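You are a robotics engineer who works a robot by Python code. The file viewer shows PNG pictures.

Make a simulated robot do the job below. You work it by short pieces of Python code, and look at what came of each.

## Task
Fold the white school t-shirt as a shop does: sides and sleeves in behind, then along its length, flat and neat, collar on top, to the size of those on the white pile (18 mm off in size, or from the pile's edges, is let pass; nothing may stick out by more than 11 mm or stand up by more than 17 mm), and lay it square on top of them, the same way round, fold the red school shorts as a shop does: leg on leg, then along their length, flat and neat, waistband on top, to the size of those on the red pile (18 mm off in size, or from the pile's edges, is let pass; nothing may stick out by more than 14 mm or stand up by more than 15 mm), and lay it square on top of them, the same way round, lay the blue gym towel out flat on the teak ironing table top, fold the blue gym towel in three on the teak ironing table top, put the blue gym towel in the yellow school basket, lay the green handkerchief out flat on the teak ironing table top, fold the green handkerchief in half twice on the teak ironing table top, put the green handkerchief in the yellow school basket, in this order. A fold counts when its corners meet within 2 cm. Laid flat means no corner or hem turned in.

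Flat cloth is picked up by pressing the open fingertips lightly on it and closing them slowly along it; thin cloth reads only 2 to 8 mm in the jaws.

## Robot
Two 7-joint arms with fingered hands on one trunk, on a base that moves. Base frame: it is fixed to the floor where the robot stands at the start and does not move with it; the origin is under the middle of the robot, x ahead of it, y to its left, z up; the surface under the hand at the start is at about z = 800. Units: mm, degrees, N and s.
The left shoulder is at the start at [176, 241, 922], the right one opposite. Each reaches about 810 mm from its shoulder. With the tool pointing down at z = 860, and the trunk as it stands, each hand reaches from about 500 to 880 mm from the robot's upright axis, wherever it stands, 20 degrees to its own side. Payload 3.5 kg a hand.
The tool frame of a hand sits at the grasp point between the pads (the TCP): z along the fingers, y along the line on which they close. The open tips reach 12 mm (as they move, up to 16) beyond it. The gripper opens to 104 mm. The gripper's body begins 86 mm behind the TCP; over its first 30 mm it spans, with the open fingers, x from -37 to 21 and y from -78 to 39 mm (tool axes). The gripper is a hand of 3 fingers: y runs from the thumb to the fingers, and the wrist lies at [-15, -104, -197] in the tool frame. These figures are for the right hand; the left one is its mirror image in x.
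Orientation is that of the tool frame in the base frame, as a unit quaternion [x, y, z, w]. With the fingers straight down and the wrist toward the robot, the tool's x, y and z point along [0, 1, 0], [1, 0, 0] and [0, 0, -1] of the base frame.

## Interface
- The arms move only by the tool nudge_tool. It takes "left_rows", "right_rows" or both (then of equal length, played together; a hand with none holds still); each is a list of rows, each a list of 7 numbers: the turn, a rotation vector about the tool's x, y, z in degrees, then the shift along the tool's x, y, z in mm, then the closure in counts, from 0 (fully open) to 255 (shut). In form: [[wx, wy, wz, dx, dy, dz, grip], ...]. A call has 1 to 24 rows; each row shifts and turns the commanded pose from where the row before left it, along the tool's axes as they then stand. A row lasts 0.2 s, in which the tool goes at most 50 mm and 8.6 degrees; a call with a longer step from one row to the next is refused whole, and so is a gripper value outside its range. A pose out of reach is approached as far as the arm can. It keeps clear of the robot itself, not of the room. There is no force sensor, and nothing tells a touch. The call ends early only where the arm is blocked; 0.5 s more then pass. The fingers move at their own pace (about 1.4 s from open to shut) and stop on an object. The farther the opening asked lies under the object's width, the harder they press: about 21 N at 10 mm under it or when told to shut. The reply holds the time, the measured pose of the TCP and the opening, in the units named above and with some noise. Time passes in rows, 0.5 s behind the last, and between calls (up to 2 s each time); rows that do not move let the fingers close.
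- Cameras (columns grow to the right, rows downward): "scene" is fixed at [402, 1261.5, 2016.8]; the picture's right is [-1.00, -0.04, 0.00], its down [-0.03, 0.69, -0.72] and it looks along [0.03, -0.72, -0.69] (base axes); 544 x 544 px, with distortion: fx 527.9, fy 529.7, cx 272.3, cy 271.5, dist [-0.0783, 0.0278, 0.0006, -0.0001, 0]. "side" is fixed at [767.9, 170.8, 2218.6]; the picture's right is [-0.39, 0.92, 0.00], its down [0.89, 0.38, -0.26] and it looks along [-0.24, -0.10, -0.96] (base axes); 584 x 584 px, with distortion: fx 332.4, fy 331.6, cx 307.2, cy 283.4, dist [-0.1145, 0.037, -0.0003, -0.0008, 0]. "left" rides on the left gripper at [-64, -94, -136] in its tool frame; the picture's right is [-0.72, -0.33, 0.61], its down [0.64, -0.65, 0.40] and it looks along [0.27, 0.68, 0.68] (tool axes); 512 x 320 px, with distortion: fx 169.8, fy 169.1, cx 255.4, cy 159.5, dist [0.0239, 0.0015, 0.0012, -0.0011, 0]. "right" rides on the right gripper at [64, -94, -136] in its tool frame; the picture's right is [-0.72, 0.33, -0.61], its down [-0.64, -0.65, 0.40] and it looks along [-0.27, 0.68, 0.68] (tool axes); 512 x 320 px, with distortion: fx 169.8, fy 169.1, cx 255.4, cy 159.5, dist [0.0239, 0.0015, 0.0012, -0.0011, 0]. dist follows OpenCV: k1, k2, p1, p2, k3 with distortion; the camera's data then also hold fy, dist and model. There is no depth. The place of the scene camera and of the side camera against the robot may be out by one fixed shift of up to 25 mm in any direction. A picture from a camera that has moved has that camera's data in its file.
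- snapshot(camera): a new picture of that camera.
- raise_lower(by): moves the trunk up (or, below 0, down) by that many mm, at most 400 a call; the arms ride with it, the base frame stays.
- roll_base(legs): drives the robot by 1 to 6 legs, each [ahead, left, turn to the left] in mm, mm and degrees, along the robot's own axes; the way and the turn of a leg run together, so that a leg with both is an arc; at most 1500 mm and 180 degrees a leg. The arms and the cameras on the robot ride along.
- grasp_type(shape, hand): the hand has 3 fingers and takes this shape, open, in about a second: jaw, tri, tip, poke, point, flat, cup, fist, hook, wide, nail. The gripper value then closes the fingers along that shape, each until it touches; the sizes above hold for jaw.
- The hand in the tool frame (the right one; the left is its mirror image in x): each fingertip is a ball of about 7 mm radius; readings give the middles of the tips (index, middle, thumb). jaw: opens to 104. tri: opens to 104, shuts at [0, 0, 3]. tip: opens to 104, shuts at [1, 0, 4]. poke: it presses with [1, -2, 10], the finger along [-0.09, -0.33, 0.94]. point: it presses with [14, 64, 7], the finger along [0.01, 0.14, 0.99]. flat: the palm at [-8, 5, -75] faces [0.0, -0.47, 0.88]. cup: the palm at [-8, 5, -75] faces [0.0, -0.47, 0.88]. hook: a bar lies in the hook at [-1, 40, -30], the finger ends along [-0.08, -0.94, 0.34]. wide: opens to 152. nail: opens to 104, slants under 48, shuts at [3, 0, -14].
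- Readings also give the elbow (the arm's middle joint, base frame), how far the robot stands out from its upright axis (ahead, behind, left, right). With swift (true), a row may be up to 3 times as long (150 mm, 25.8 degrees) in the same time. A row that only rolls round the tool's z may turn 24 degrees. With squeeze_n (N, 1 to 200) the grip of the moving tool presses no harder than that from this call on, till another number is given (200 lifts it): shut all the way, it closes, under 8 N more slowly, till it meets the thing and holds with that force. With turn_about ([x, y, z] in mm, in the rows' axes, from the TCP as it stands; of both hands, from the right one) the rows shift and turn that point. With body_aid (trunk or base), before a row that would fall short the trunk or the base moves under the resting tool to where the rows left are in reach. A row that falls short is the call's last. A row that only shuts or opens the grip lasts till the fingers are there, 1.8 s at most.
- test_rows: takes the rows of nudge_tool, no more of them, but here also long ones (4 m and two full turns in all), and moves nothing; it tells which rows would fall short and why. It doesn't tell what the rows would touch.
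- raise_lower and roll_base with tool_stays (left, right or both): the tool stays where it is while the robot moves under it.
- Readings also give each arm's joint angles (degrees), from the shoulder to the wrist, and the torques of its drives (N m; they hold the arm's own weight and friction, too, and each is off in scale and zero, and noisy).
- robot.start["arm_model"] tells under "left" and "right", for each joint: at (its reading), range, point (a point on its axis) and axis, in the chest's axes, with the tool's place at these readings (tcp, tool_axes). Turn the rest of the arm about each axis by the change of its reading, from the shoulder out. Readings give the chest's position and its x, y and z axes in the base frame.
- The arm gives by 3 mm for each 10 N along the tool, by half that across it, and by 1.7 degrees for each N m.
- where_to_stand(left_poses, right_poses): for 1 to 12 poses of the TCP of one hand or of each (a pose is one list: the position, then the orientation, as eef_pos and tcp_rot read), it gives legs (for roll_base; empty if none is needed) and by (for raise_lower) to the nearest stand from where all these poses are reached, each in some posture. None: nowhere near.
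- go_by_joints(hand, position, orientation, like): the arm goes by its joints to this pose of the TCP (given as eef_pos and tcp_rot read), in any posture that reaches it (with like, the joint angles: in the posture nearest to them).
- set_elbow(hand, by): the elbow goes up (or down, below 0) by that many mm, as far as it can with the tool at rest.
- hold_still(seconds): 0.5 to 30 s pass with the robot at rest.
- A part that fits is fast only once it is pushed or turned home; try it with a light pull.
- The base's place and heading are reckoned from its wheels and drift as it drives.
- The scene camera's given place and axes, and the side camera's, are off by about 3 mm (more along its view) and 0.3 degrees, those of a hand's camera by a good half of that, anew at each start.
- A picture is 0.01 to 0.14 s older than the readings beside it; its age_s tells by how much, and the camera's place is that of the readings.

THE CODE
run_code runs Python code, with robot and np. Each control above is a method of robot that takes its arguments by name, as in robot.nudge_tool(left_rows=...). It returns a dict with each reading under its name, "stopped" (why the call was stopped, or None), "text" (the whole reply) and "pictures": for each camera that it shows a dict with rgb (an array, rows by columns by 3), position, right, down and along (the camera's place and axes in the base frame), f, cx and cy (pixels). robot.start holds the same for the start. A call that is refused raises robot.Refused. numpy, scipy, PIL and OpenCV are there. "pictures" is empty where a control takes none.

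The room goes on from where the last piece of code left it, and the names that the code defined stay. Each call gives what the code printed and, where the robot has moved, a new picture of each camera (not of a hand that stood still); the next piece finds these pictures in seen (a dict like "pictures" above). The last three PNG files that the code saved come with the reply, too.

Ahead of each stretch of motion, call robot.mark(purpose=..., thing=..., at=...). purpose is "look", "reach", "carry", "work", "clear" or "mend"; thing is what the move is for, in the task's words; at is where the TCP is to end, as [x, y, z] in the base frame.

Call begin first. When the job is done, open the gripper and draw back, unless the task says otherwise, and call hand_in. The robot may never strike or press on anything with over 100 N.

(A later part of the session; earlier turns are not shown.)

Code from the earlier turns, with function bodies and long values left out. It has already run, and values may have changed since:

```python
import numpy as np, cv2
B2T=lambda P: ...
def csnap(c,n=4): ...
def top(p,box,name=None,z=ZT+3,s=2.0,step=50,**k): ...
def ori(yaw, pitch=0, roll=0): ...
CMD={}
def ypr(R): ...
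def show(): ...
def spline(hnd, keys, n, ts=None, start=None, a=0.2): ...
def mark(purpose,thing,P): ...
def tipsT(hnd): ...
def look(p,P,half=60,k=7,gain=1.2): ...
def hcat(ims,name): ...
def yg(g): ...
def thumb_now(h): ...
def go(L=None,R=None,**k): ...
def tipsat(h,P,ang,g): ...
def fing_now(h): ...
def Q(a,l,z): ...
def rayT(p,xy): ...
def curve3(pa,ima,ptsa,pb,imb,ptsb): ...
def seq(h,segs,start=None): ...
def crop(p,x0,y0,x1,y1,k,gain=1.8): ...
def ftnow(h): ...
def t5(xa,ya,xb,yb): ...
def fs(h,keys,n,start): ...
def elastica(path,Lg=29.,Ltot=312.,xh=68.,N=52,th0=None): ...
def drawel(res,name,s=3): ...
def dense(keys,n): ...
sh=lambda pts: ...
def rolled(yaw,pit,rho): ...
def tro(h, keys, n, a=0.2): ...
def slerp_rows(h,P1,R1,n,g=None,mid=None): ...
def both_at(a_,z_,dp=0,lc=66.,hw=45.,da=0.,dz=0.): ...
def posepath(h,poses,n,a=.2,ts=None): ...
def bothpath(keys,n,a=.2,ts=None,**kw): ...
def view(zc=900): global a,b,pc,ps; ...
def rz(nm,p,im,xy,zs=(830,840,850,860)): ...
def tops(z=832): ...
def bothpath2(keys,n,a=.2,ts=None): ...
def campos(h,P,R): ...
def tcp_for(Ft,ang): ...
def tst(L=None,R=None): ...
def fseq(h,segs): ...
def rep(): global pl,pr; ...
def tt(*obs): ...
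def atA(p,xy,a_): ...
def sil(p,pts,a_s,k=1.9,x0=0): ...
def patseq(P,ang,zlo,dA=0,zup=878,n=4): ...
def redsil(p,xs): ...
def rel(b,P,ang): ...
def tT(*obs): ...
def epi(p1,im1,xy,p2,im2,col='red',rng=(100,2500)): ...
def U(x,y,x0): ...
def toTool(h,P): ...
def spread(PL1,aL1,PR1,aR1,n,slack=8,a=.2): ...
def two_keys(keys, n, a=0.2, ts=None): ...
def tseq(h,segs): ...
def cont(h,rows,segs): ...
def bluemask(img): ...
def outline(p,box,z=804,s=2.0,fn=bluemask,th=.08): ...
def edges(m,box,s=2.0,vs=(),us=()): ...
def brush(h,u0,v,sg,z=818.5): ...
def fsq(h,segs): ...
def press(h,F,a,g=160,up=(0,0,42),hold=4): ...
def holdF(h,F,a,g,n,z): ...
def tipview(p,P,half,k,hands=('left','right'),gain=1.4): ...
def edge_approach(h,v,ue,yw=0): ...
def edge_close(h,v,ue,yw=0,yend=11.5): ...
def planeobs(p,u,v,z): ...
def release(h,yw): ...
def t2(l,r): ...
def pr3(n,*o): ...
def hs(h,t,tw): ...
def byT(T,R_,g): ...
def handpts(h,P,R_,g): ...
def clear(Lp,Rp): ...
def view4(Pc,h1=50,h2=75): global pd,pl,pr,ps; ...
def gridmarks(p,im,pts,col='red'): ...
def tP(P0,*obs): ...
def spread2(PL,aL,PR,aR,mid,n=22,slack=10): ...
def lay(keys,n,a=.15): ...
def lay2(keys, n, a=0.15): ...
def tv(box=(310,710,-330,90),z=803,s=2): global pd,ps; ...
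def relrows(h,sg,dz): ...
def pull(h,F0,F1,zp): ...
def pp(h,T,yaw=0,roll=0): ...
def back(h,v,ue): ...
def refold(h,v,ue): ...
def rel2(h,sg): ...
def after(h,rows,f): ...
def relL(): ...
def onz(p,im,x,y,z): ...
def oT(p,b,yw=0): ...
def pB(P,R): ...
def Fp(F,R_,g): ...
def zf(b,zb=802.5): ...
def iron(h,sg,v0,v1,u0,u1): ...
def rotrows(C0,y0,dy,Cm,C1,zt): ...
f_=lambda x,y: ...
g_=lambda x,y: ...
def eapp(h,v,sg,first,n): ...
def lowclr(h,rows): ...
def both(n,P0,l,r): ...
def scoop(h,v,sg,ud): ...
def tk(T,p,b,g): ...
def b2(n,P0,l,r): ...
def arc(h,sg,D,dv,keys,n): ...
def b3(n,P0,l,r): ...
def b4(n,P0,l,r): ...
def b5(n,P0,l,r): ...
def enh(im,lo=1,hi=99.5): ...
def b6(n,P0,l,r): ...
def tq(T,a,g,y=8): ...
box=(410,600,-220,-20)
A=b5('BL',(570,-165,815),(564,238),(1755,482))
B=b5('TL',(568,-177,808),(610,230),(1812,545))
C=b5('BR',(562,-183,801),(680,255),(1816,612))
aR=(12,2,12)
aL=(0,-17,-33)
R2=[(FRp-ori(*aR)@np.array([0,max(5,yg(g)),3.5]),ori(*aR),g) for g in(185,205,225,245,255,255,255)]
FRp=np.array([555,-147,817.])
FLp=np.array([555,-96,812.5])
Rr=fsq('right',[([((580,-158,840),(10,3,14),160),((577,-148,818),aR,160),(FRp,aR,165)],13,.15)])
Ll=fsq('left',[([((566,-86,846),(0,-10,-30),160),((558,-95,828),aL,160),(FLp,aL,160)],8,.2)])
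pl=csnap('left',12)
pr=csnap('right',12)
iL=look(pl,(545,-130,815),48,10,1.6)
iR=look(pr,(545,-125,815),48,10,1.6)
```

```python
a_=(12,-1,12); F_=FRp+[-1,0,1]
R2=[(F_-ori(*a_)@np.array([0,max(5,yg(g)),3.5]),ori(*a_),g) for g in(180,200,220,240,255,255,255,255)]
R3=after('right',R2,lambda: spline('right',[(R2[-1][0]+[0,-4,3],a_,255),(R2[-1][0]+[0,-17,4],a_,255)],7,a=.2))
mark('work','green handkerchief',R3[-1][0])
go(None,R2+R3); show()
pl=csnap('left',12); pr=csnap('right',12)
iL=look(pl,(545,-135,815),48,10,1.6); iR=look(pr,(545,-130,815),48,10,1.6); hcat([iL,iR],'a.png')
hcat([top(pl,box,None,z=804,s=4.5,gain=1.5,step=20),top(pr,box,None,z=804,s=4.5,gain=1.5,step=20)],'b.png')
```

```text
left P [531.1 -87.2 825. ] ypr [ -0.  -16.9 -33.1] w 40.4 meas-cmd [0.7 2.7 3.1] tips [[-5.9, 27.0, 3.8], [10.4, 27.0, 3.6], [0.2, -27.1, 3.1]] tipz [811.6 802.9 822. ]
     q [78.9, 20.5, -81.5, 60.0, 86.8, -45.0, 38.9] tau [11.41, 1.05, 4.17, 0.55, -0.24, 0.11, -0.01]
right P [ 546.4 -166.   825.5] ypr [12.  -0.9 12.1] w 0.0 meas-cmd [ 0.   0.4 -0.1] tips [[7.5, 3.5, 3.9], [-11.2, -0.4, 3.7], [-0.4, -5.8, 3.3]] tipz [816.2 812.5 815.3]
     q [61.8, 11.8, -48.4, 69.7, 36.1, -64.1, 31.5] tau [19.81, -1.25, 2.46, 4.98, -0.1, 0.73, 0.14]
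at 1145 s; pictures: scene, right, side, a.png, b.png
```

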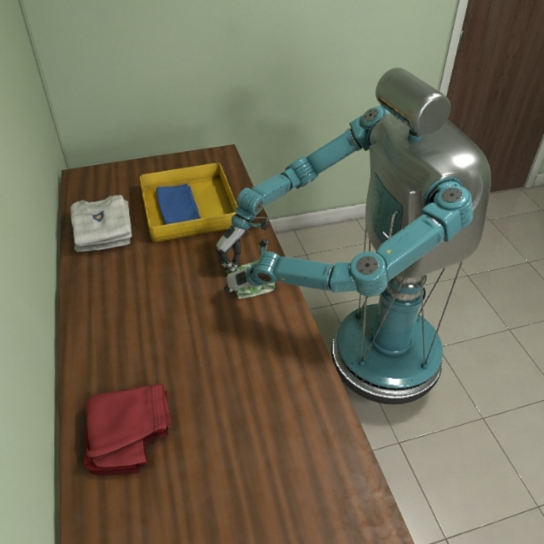

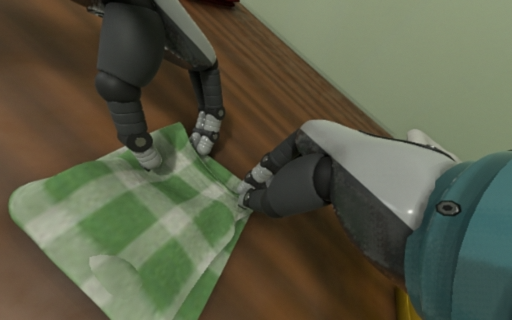

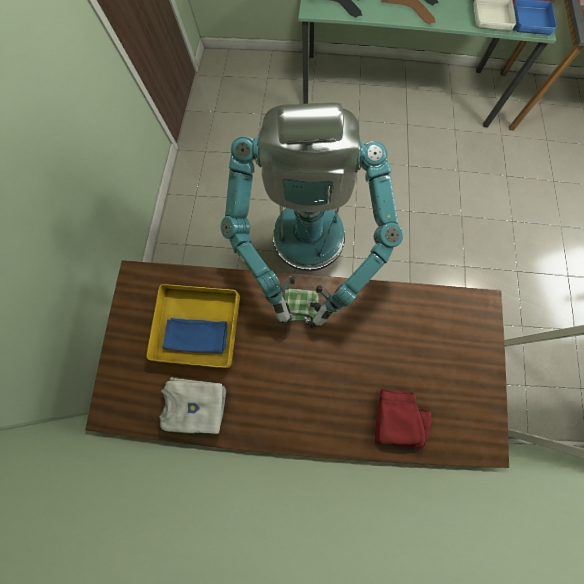

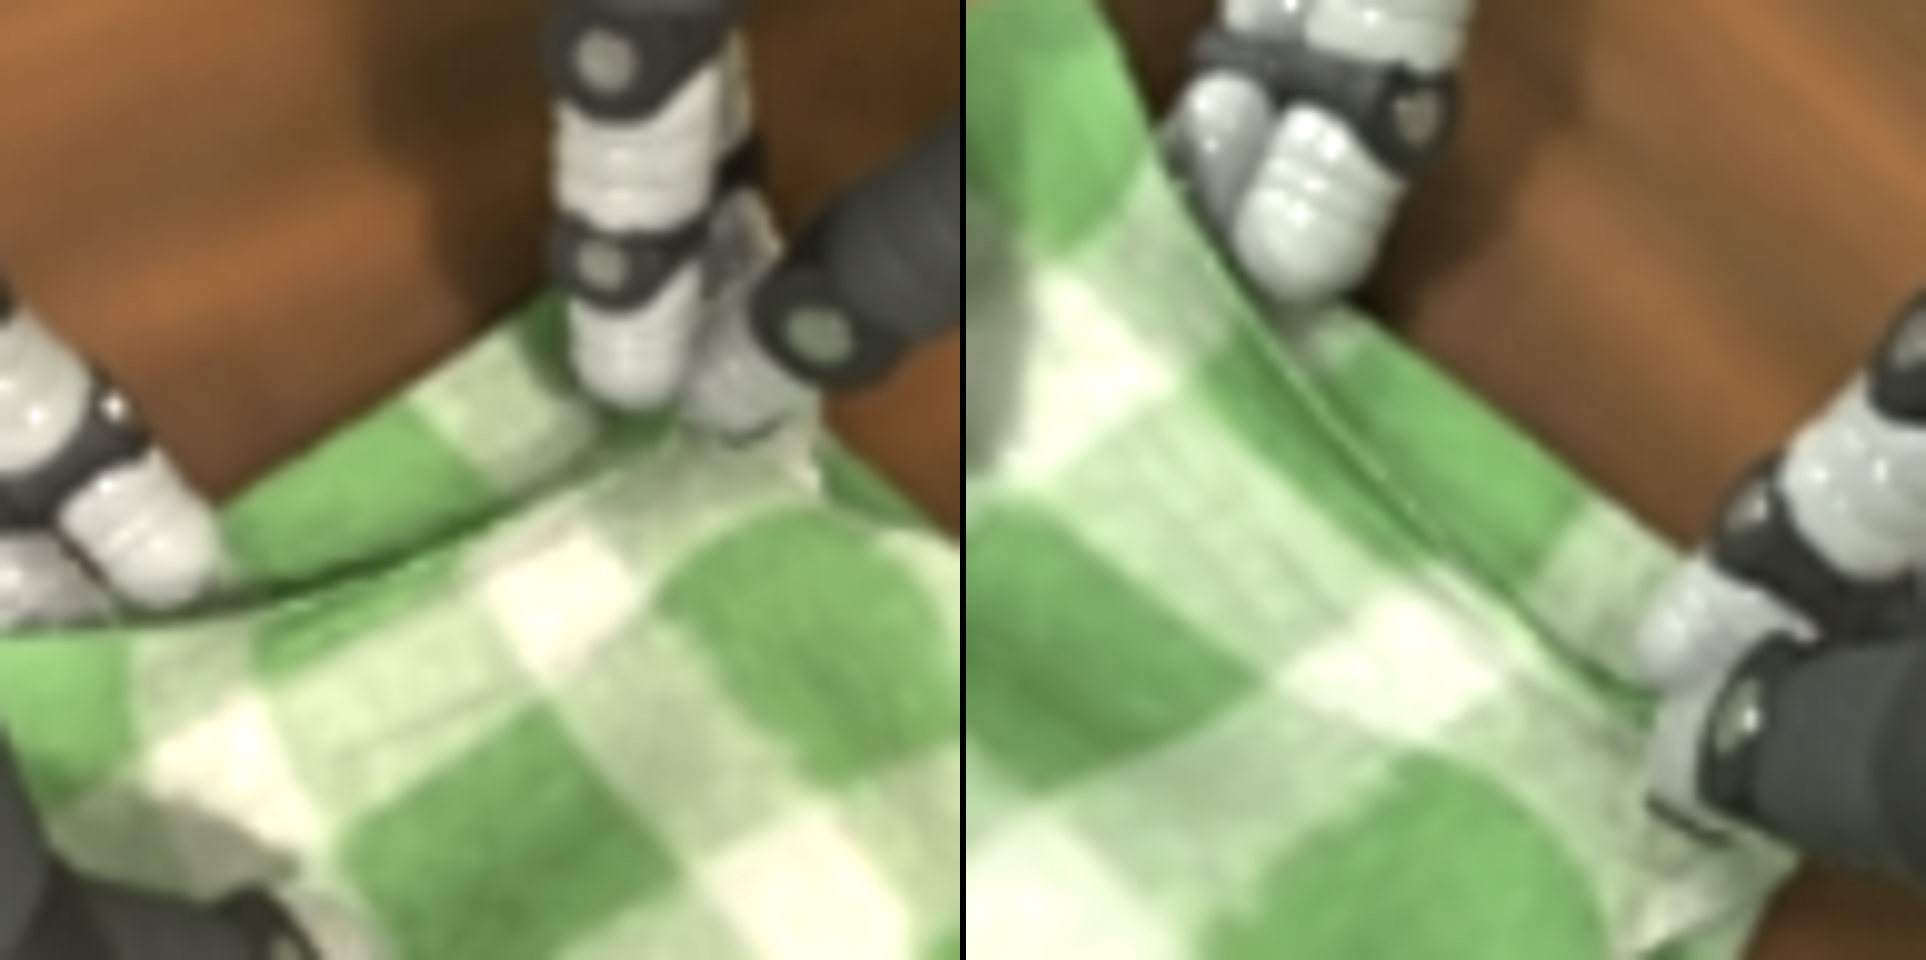

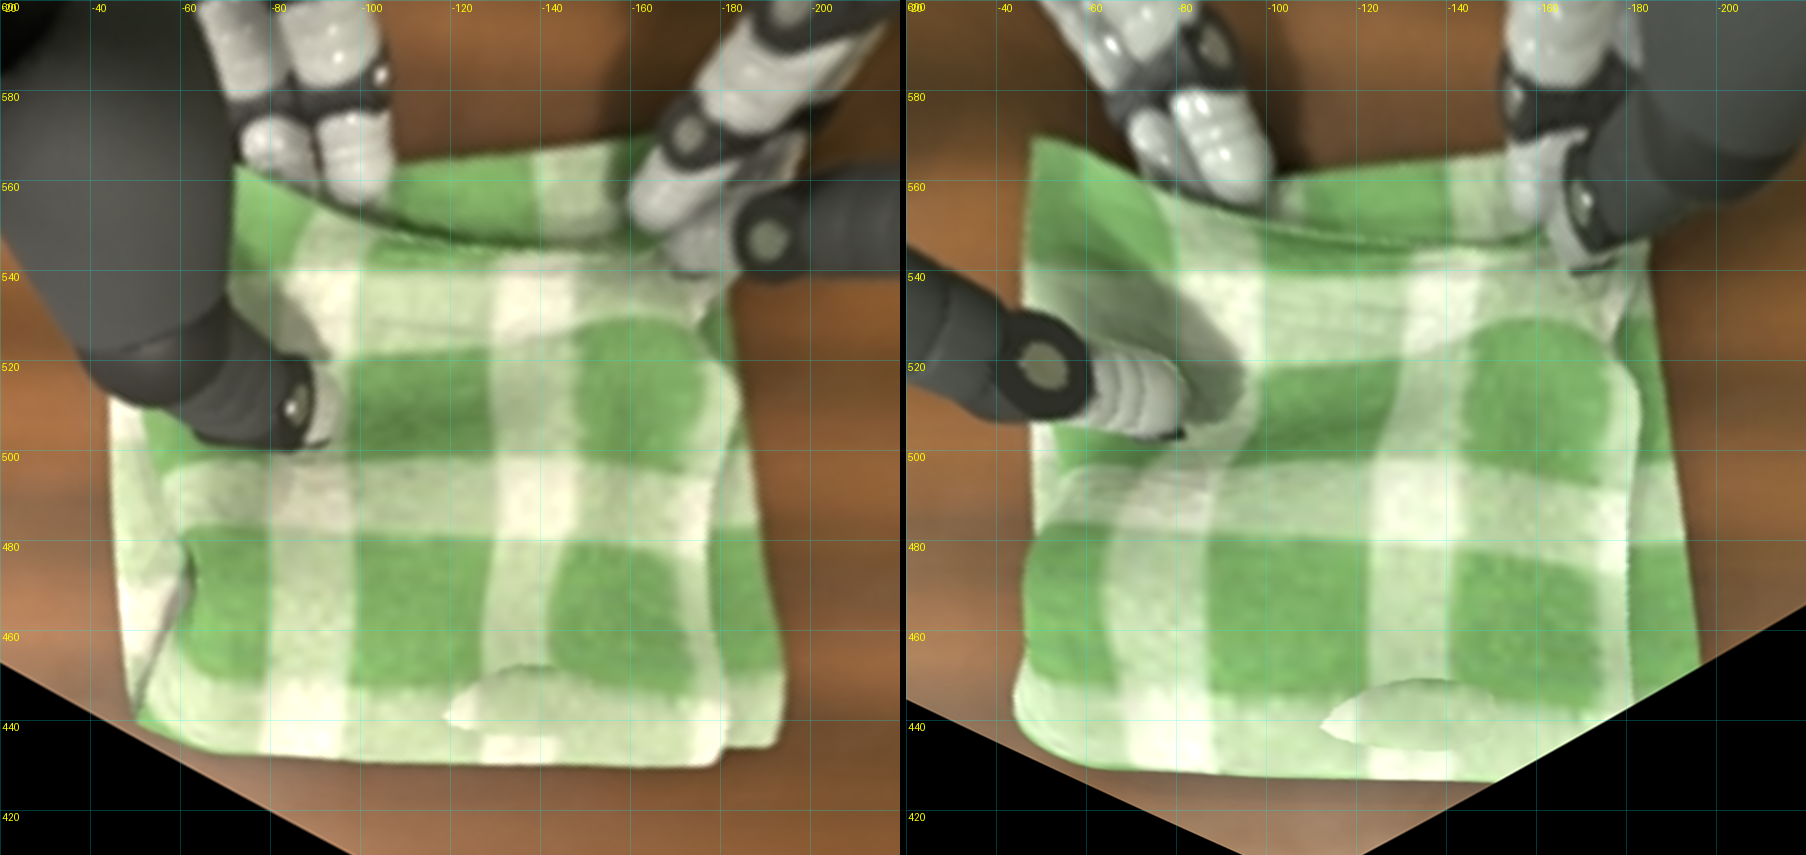

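```python
show()
```

```text
left P [531.1 -87.2 825. ] ypr [ -0.  -16.9 -33.1] w 40.4 meas-cmd [0.7 2.7 3.1] tips [[-5.9, 27.0, 3.8], [10.4, 27.0, 3.6], [0.2, -27.1, 3.1]] tipz [811.6 802.9 822. ]
     q [78.9, 20.5, -81.5, 60.0, 86.8, -45.0, 38.9] tau [11.41, 1.05, 4.17, 0.55, -0.24, 0.11, -0.01]
right P [ 546.4 -166.   825.5] ypr [12.  -0.9 12.1] w 0.0 meas-cmd [ 0.   0.4 -0.1] tips [[7.5, 3.5, 3.9], [-11.2, -0.4, 3.7], [-0.4, -5.8, 3.3]] tipz [816.2 812.5 815.3]
     q [61.8, 11.8, -48.4, 69.7, 36.1, -64.1, 31.5] tau [19.81, -1.25, 2.46, 4.98, -0.1, 0.73, 0.14]
at 1145 s; pictures: none, as the robot has not moved
```

```python
pl=csnap('left',4); pr=csnap('right',4)
tv((400,640,-240,0),803,3.5)
iL=look(pl,(545,-130,810),80,6,1.3); iR=look(pr,(545,-150,810),80,6,1.3)
hcat([iL,iR],'a.png')
```

```text
at 1145 s; pictures: b.png, a.png
```

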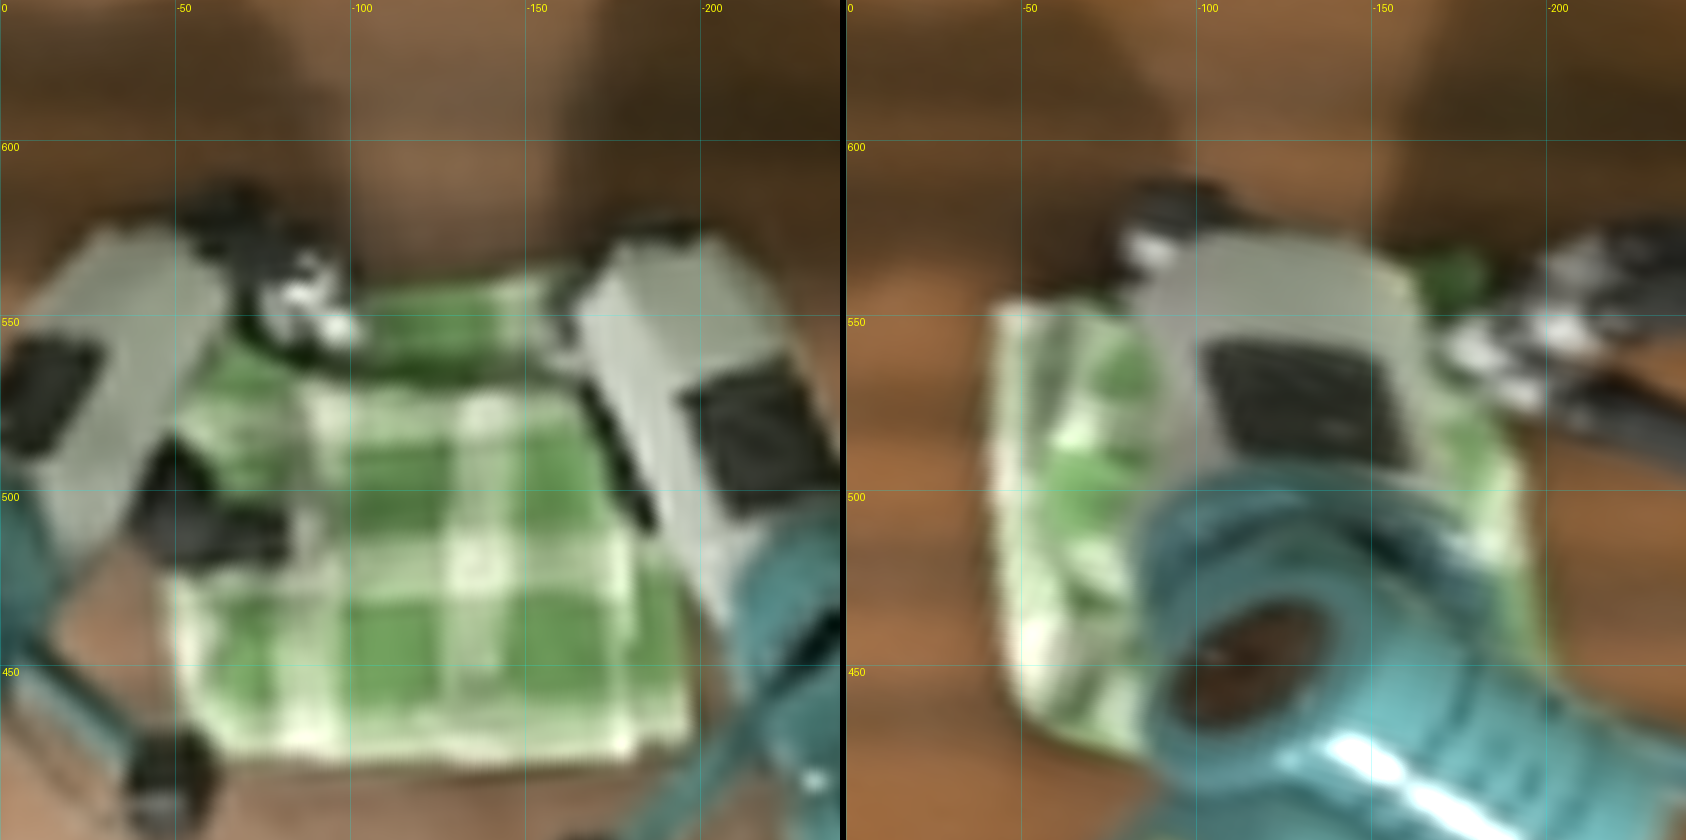

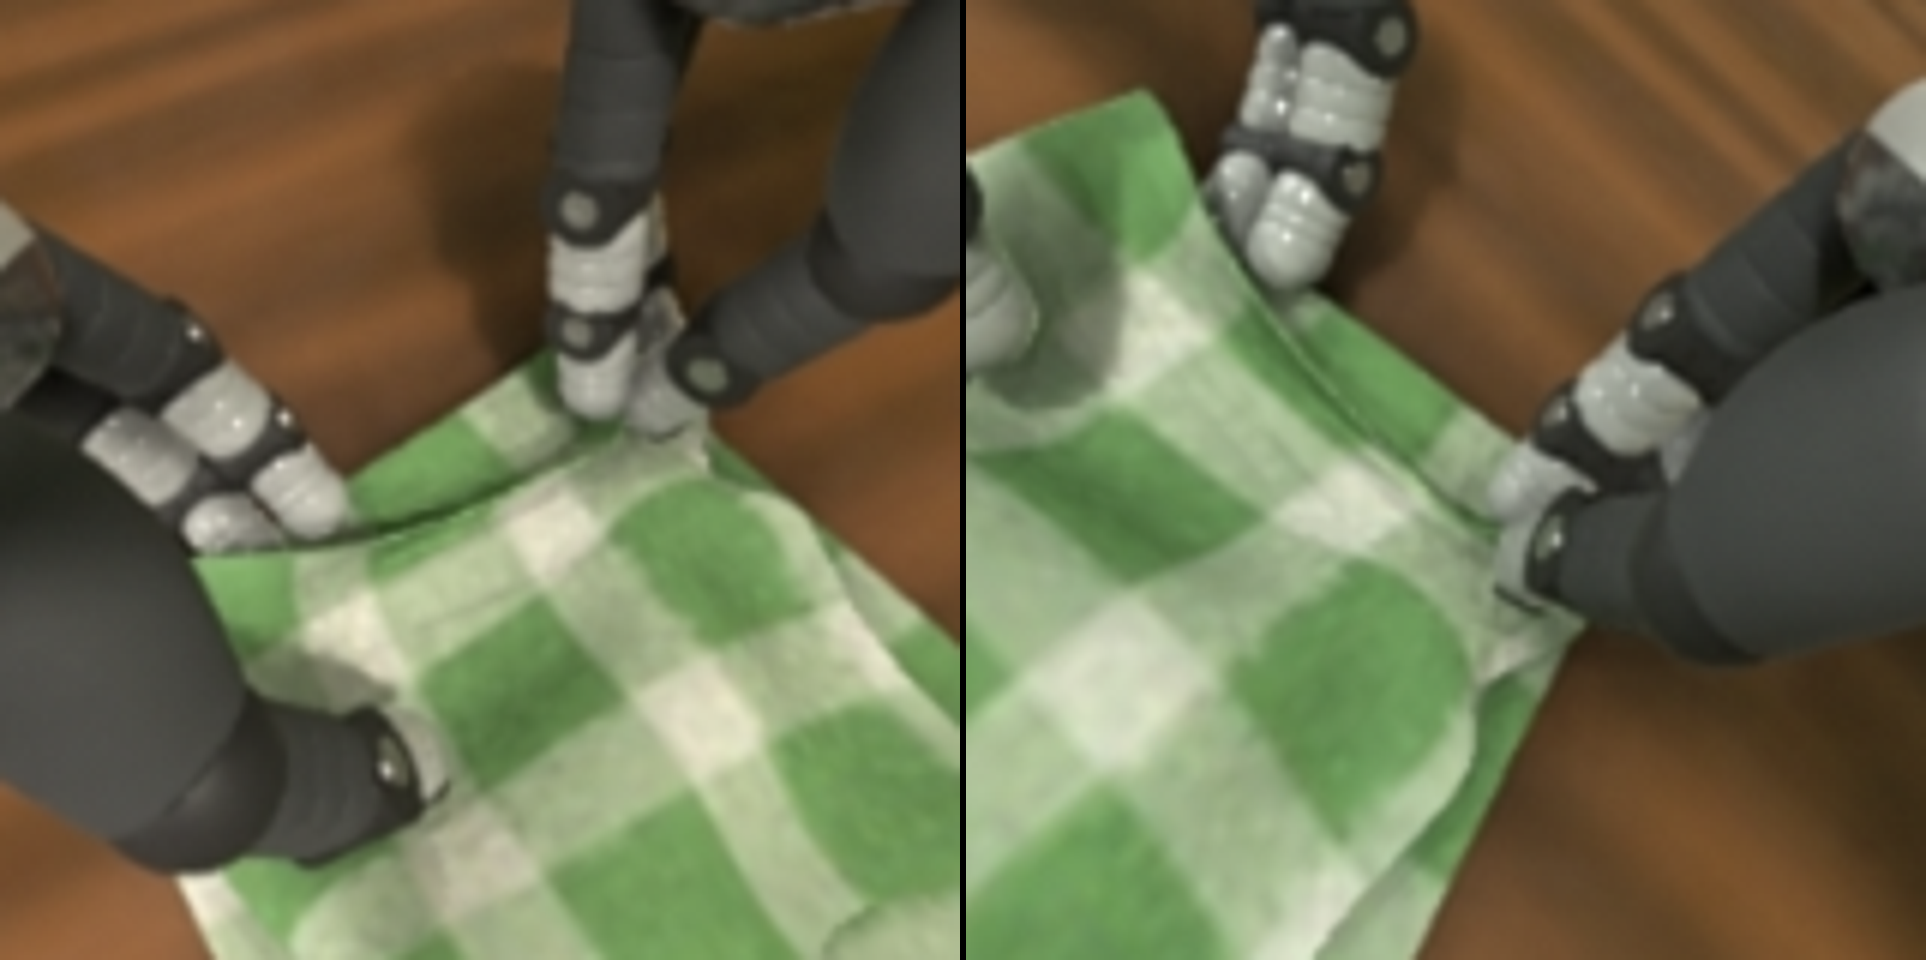

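```python
a_=(12,-1,12)
T0=thumb_now('right'); print(T0, tipsT('right'), tipsT('left'))
Rr=tseq('right',[([(T0+np.array([3,0,0]),a_,255)],2,0),([(T0+np.array([3,0,0]),a_,160)],5,0),([(T0+np.array([3,0,0]),a_,160)],4,0)])
F0=fing_now('left'); aL=(0,-17,-33)
L=fsq('left',[([(F0,aL,160)],6,0),([(F0+np.array([1,0,5]),aL,160),(F0+np.array([14,3,12]),(0,-10,-33),150),(F0+np.array([30,6,18]),(0,-3,-33),120)],5,.2)])
print(len(L),len(Rr),tst(L,Rr),[clear(l,r)[0] for l,r in zip(L,Rr)],lowclr('left',L),lowclr('right',Rr))
print([np.round(t,0) for t in tipsat('left',L[-1][0],ypr(L[-1][1]),L[-1][2])])
```

```text
[ 538.39423859 -167.48272306  822.76213578] [[ 548.11479113 -157.28484098  823.20594793]
 [ 548.11056806 -176.03382681  819.54322869]
 [ 540.66311395 -166.92150647  822.27472008]] [[555.87196487 -98.43230638 818.61501776]
 [555.93022491 -84.67365373 809.87281648]
 [504.30164277 -84.38415846 828.9910198 ]]
11 11 every row is in reach [42, 42, 40, 40, 41, 42, 44, 42, 41, 40, 41] [-2, -2, -2, -2, -2, -2, 4, 7, 10, 14, 15] [10, 10, 10, 10, 10, 10, 10, 10, 10, 10, 10]
[array([585., -95., 833.]), array([585., -81., 824.]), array([514., -88., 834.])]
at 1145 s; pictures: scene, side
```

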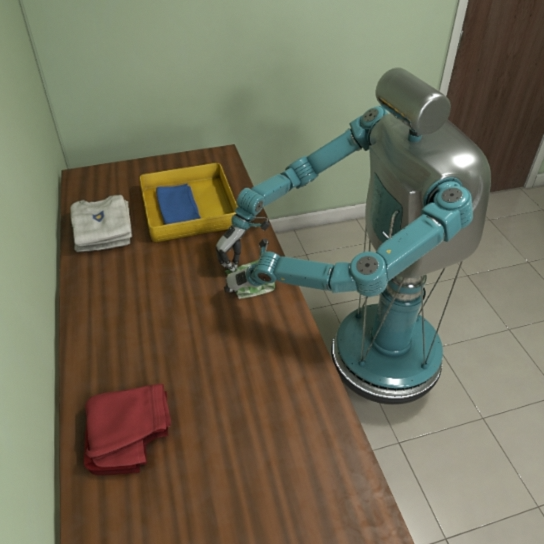

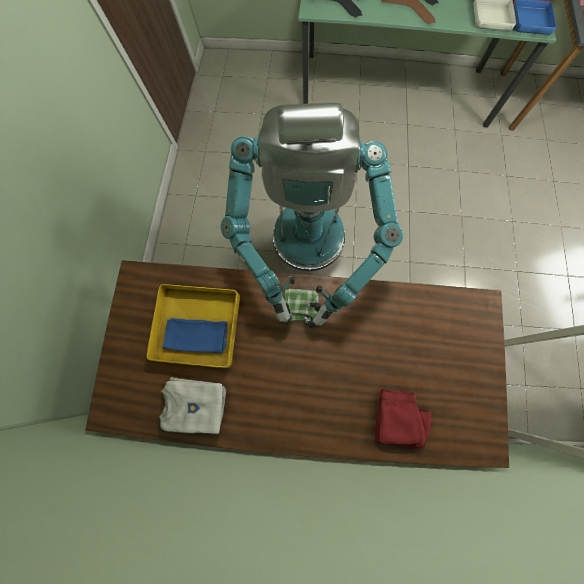

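```python
mark('work','green handkerchief',Rr[-1][0])
go(L,Rr); show()
pl=csnap('left',4); pr=csnap('right',4)
iL=look(pl,(545,-130,810),80,6,1.3); iR=look(pr,(545,-150,810),80,6,1.3)
hcat([iL,iR],'a.png')
```

```text
left P [550.2 -84.5 836.3] ypr [  0.2  -3.3 -33.1] w 53.7 meas-cmd [0.3 2.6 1.3] tips [[-6.7, 33.8, 3.1], [11.5, 35.3, 4.5], [0.2, -34.8, 3.1]] tipz [828.8 817.6 828.3]
     q [80.2, 25.5, -87.2, 72.6, 62.7, -34.4, 66.0] tau [12.96, 0.21, 6.2, 0.92, -0.18, 0.75, 0.04]
right P [ 567.8 -161.9  825.7] ypr [12.  -0.9 12.1] w 38.9 meas-cmd [0.  0.5 0.5] tips [[5.9, 26.4, 4.3], [-11.0, 26.0, 3.3], [0.2, -26.9, 2.9]] tipz [815.3 812.8 816.3]
     q [65.1, 8.4, -48.0, 61.1, 37.4, -61.4, 28.0] tau [20.91, -1.91, 2.2, 5.28, -0.09, 0.75, 0.17]
at 1148 s; pictures: scene, right, left, side, a.png
```

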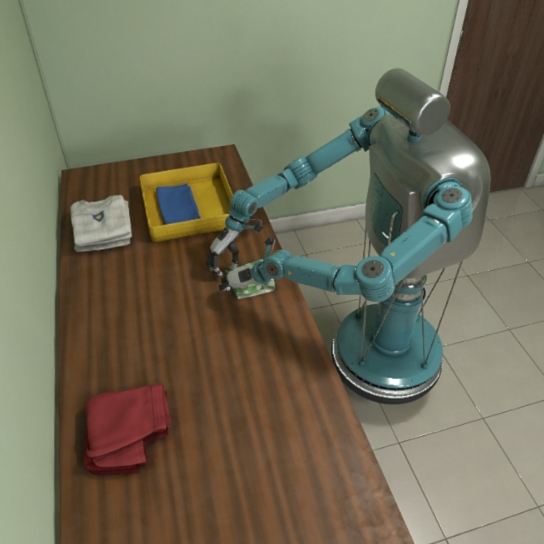

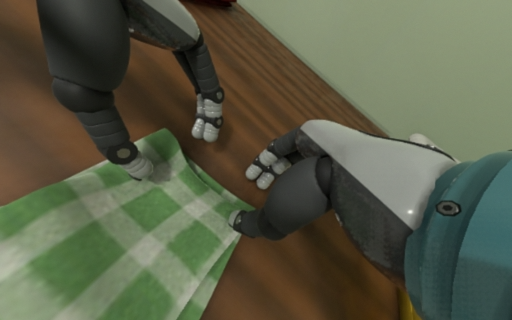

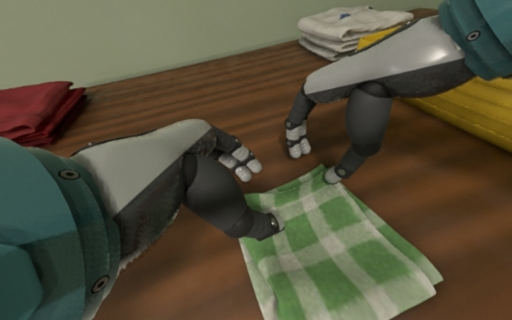

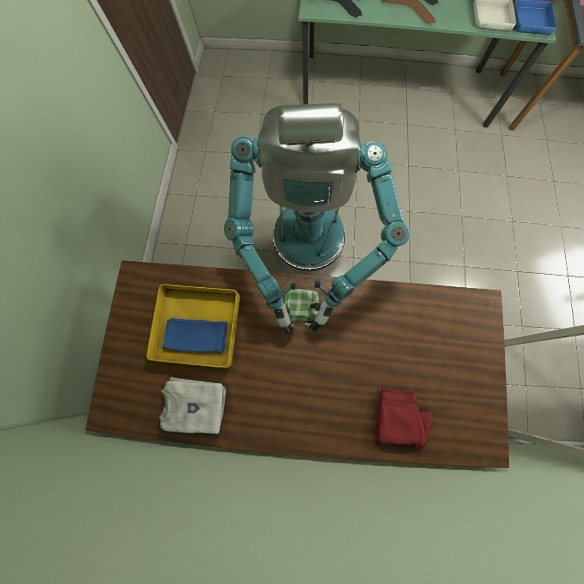

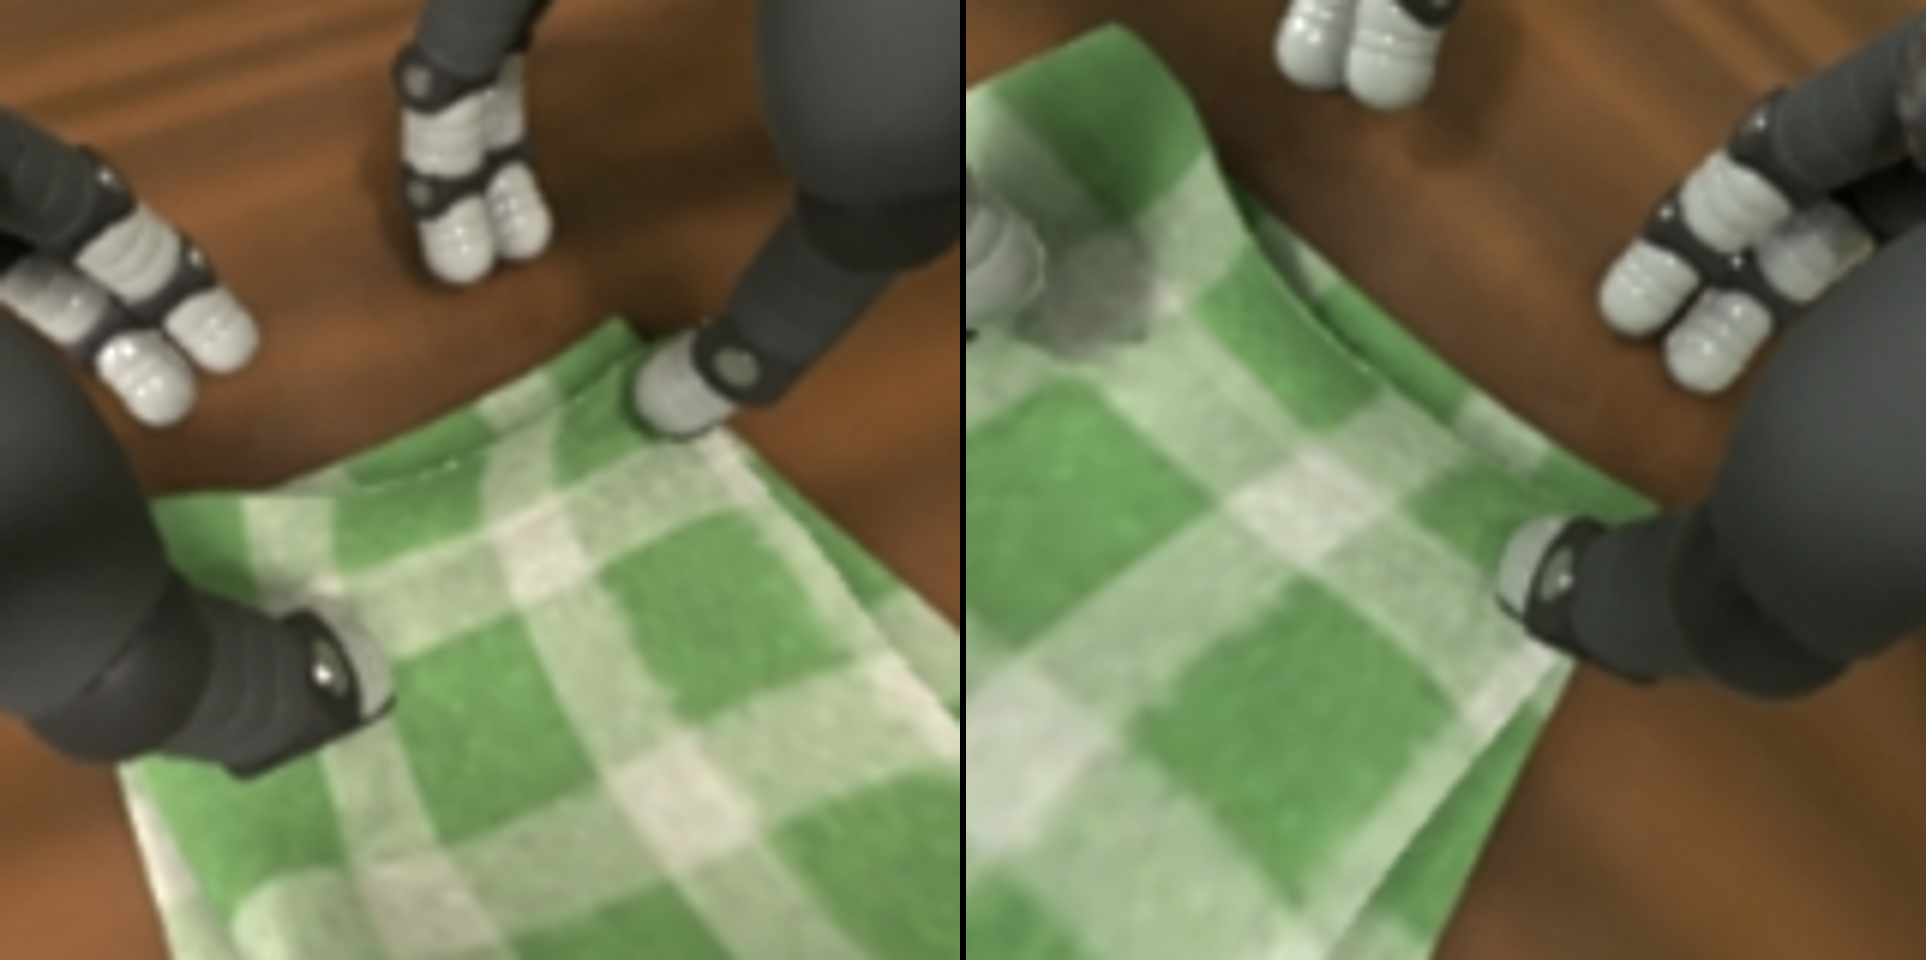

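```python
P,R_=CMD['right']
Rr=posepath('right',[(P+np.array([-2,-4,15]),R_,150),(P+np.array([-12,-22,42]),ori(14,0,12),130)],6)
P,R_=CMD['left']
L=posepath('left',[(P+np.array([0,6,14]),R_,120),(P+np.array([0,18,28]),ori(-5,-3,-25),120)],6)
print(tst(L,Rr),[clear(l,r)[0] for l,r in zip(L,Rr)])
mark('clear','green handkerchief',Rr[-1][0])
go(L,Rr); show()
pl=csnap('left',4); pr=csnap('right',4)
iL=look(pl,(555,-140,805),60,8,1.3); iR=look(pr,(555,-150,805),60,8,1.3)
hcat([iL,iR],'a.png'); tv((400,640,-240,0),803,3.5)
```

```text
every row is in reach [44, 51, 57, 63, 68, 70]
left P [548.9 -66.9 862.7] ypr [ -4.8  -3.  -25.2] w 53.9 meas-cmd [-1.   2.2 -0.3] tips [[-6.7, 33.8, 3.1], [11.5, 35.3, 4.5], [-0.5, -35.8, 4.0]] tipz [854.2 845.1 854. ]
     q [86.5, 26.3, -89.6, 74.1, 68.1, -41.2, 57.8] tau [14.19, 0.97, 5.81, 1.12, -0.21, 0.54, 0.04]
right P [ 556.5 -185.8  866. ] ypr [13.9 -0.1 12.3] w 49.3 meas-cmd [ 0.8 -1.4 -1.2] tips [[5.6, 32.5, 4.0], [-10.9, 31.2, 3.0], [-1.1, -33.5, 3.5]] tipz [856.2 853.7 855.4]
     q [65.7, 14.8, -47.2, 72.0, 41.3, -67.2, 28.5] tau [20.8, -0.88, 2.79, 4.54, -0.03, 0.71, 0.11]
at 1150 s; pictures: scene, right, left, side, a.png, b.png
```

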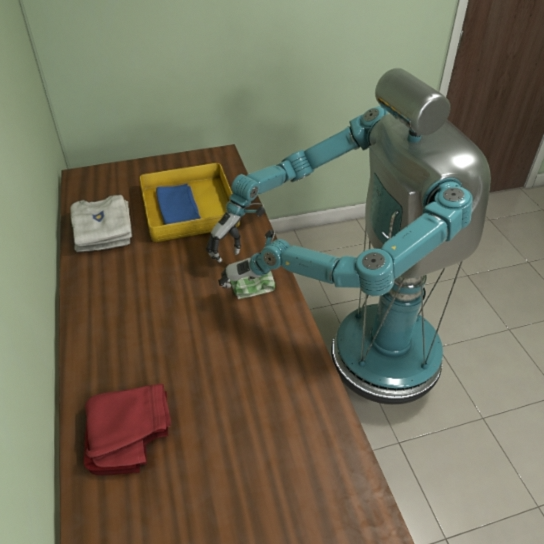

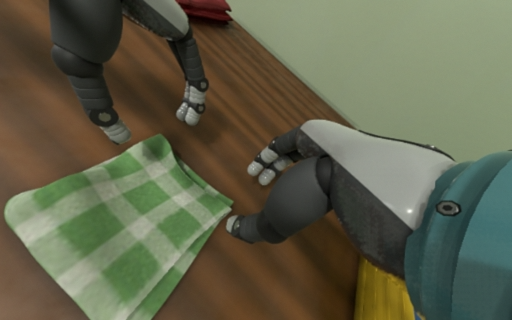

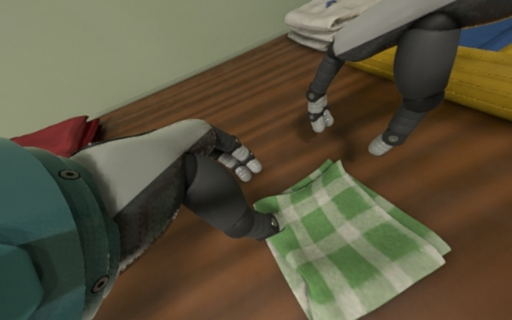

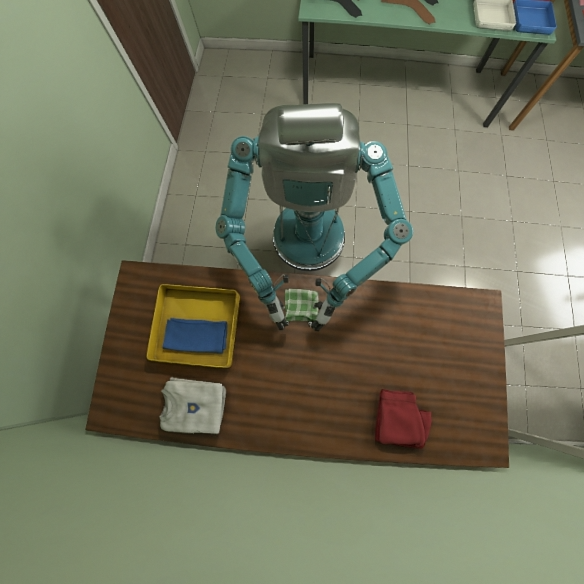

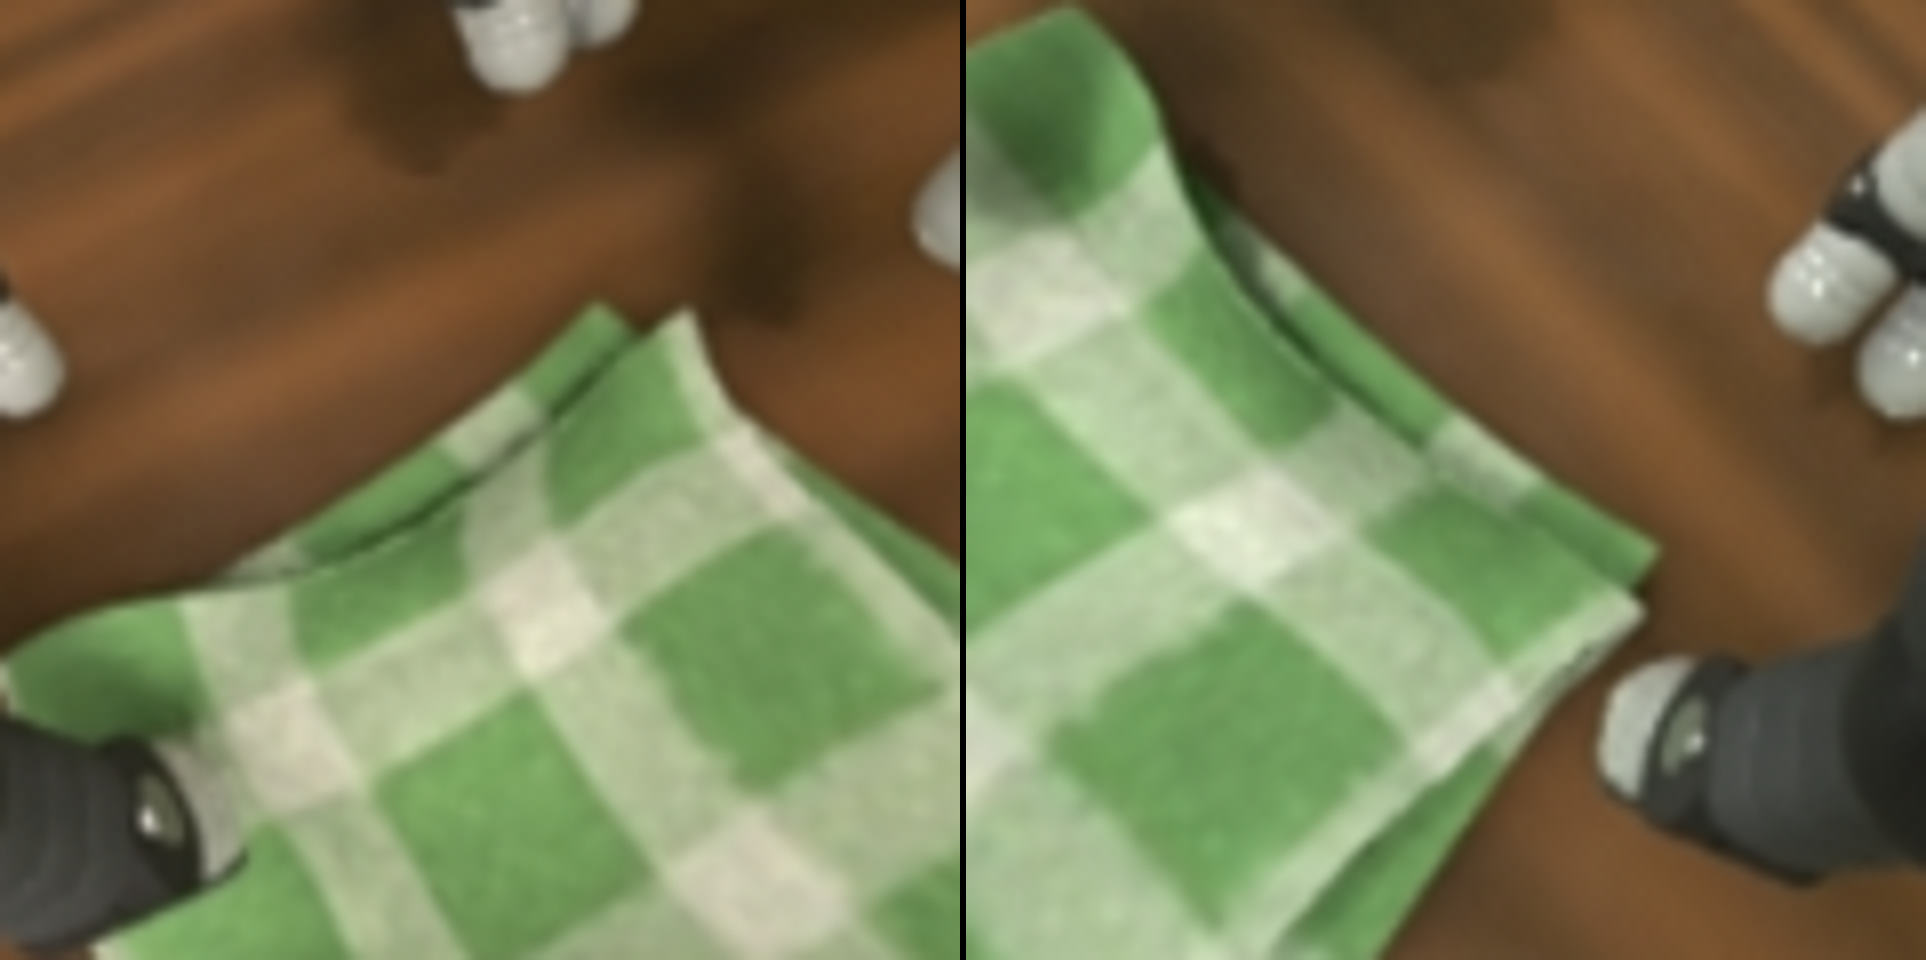

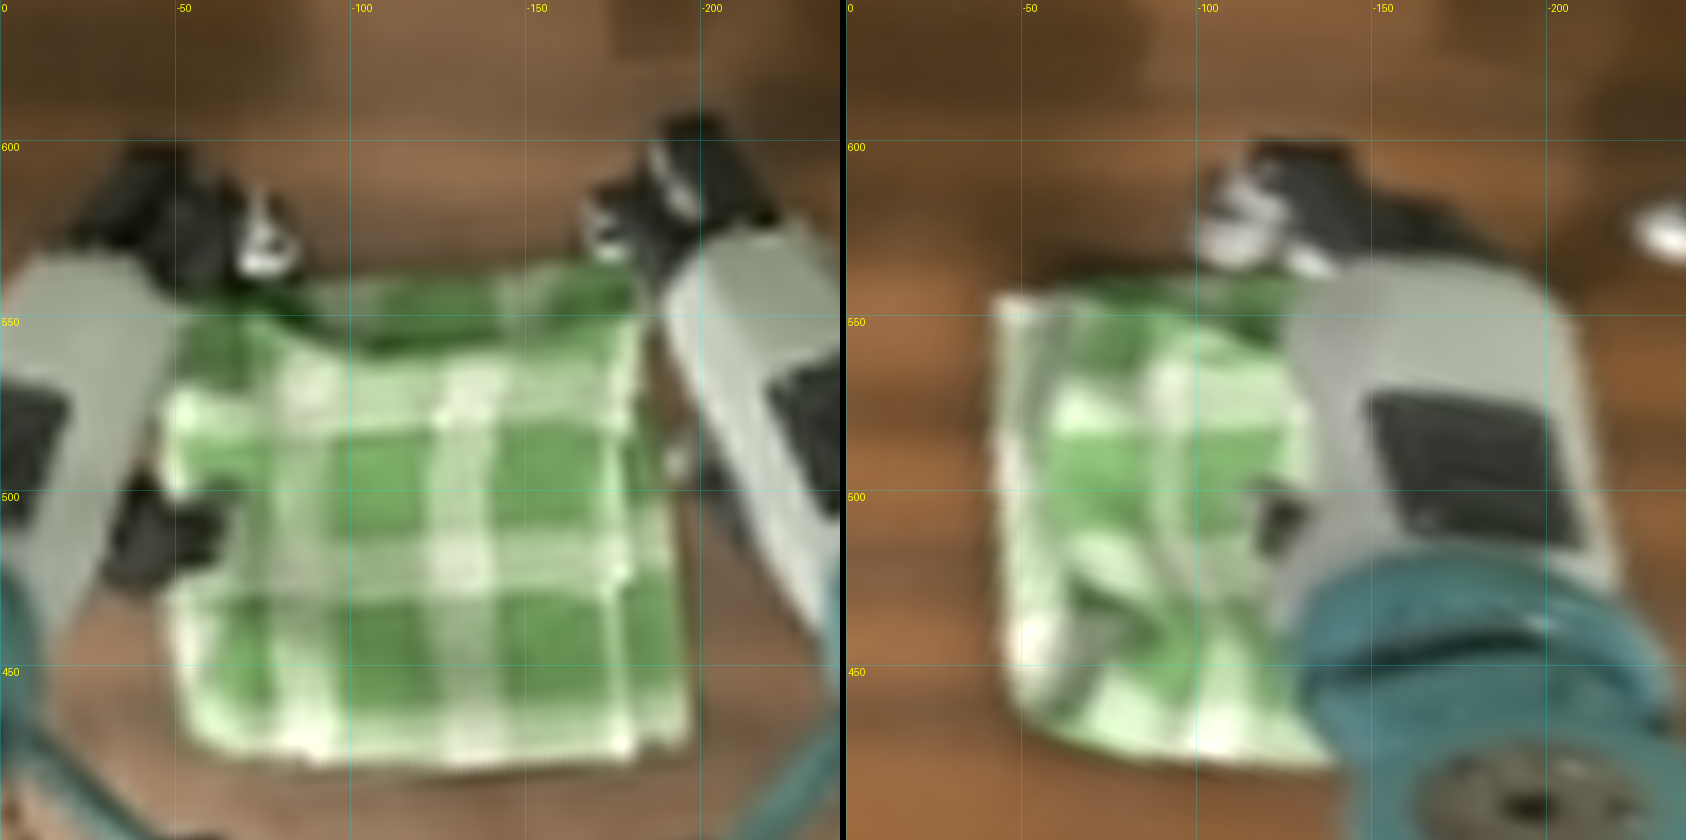

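```python
b5('BL',(560,-180,812),(690,308),(1645,607))
b5('TL',(570,-178,808),(596,301),(1661,549))
b5('T1 hem far',(545,-180,812),(742,418),(1535,690))
b5('crease1 corner',(555,-50,825),(3,665),(1072,8))
for p in (pl,pr): print(np.round(B2T(p['position'])) if 'B2T' in globals() else p['position'])
iL2=look(pl,(560,-180,808),25,19,1.3); iR2=look(pr,(560,-180,808),25,19,1.3); hcat([iL2,iR2],'a.png')
```

```text
BL (array([ 560.4, -185.6,  811.9]), np.float64(0.5))
TL (array([ 576.6, -181.7,  799.8]), np.float64(0.7))
T1 hem far (array([ 542.9, -181.7,  802.5]), np.float64(0.7))
crease1 corner (array([562.1, -54.5, 821.6]), np.float64(0.5))
[ 461.  -58. 1016.]
[ 457. -176. 1014.]
at 1150 s; pictures: a.png
```

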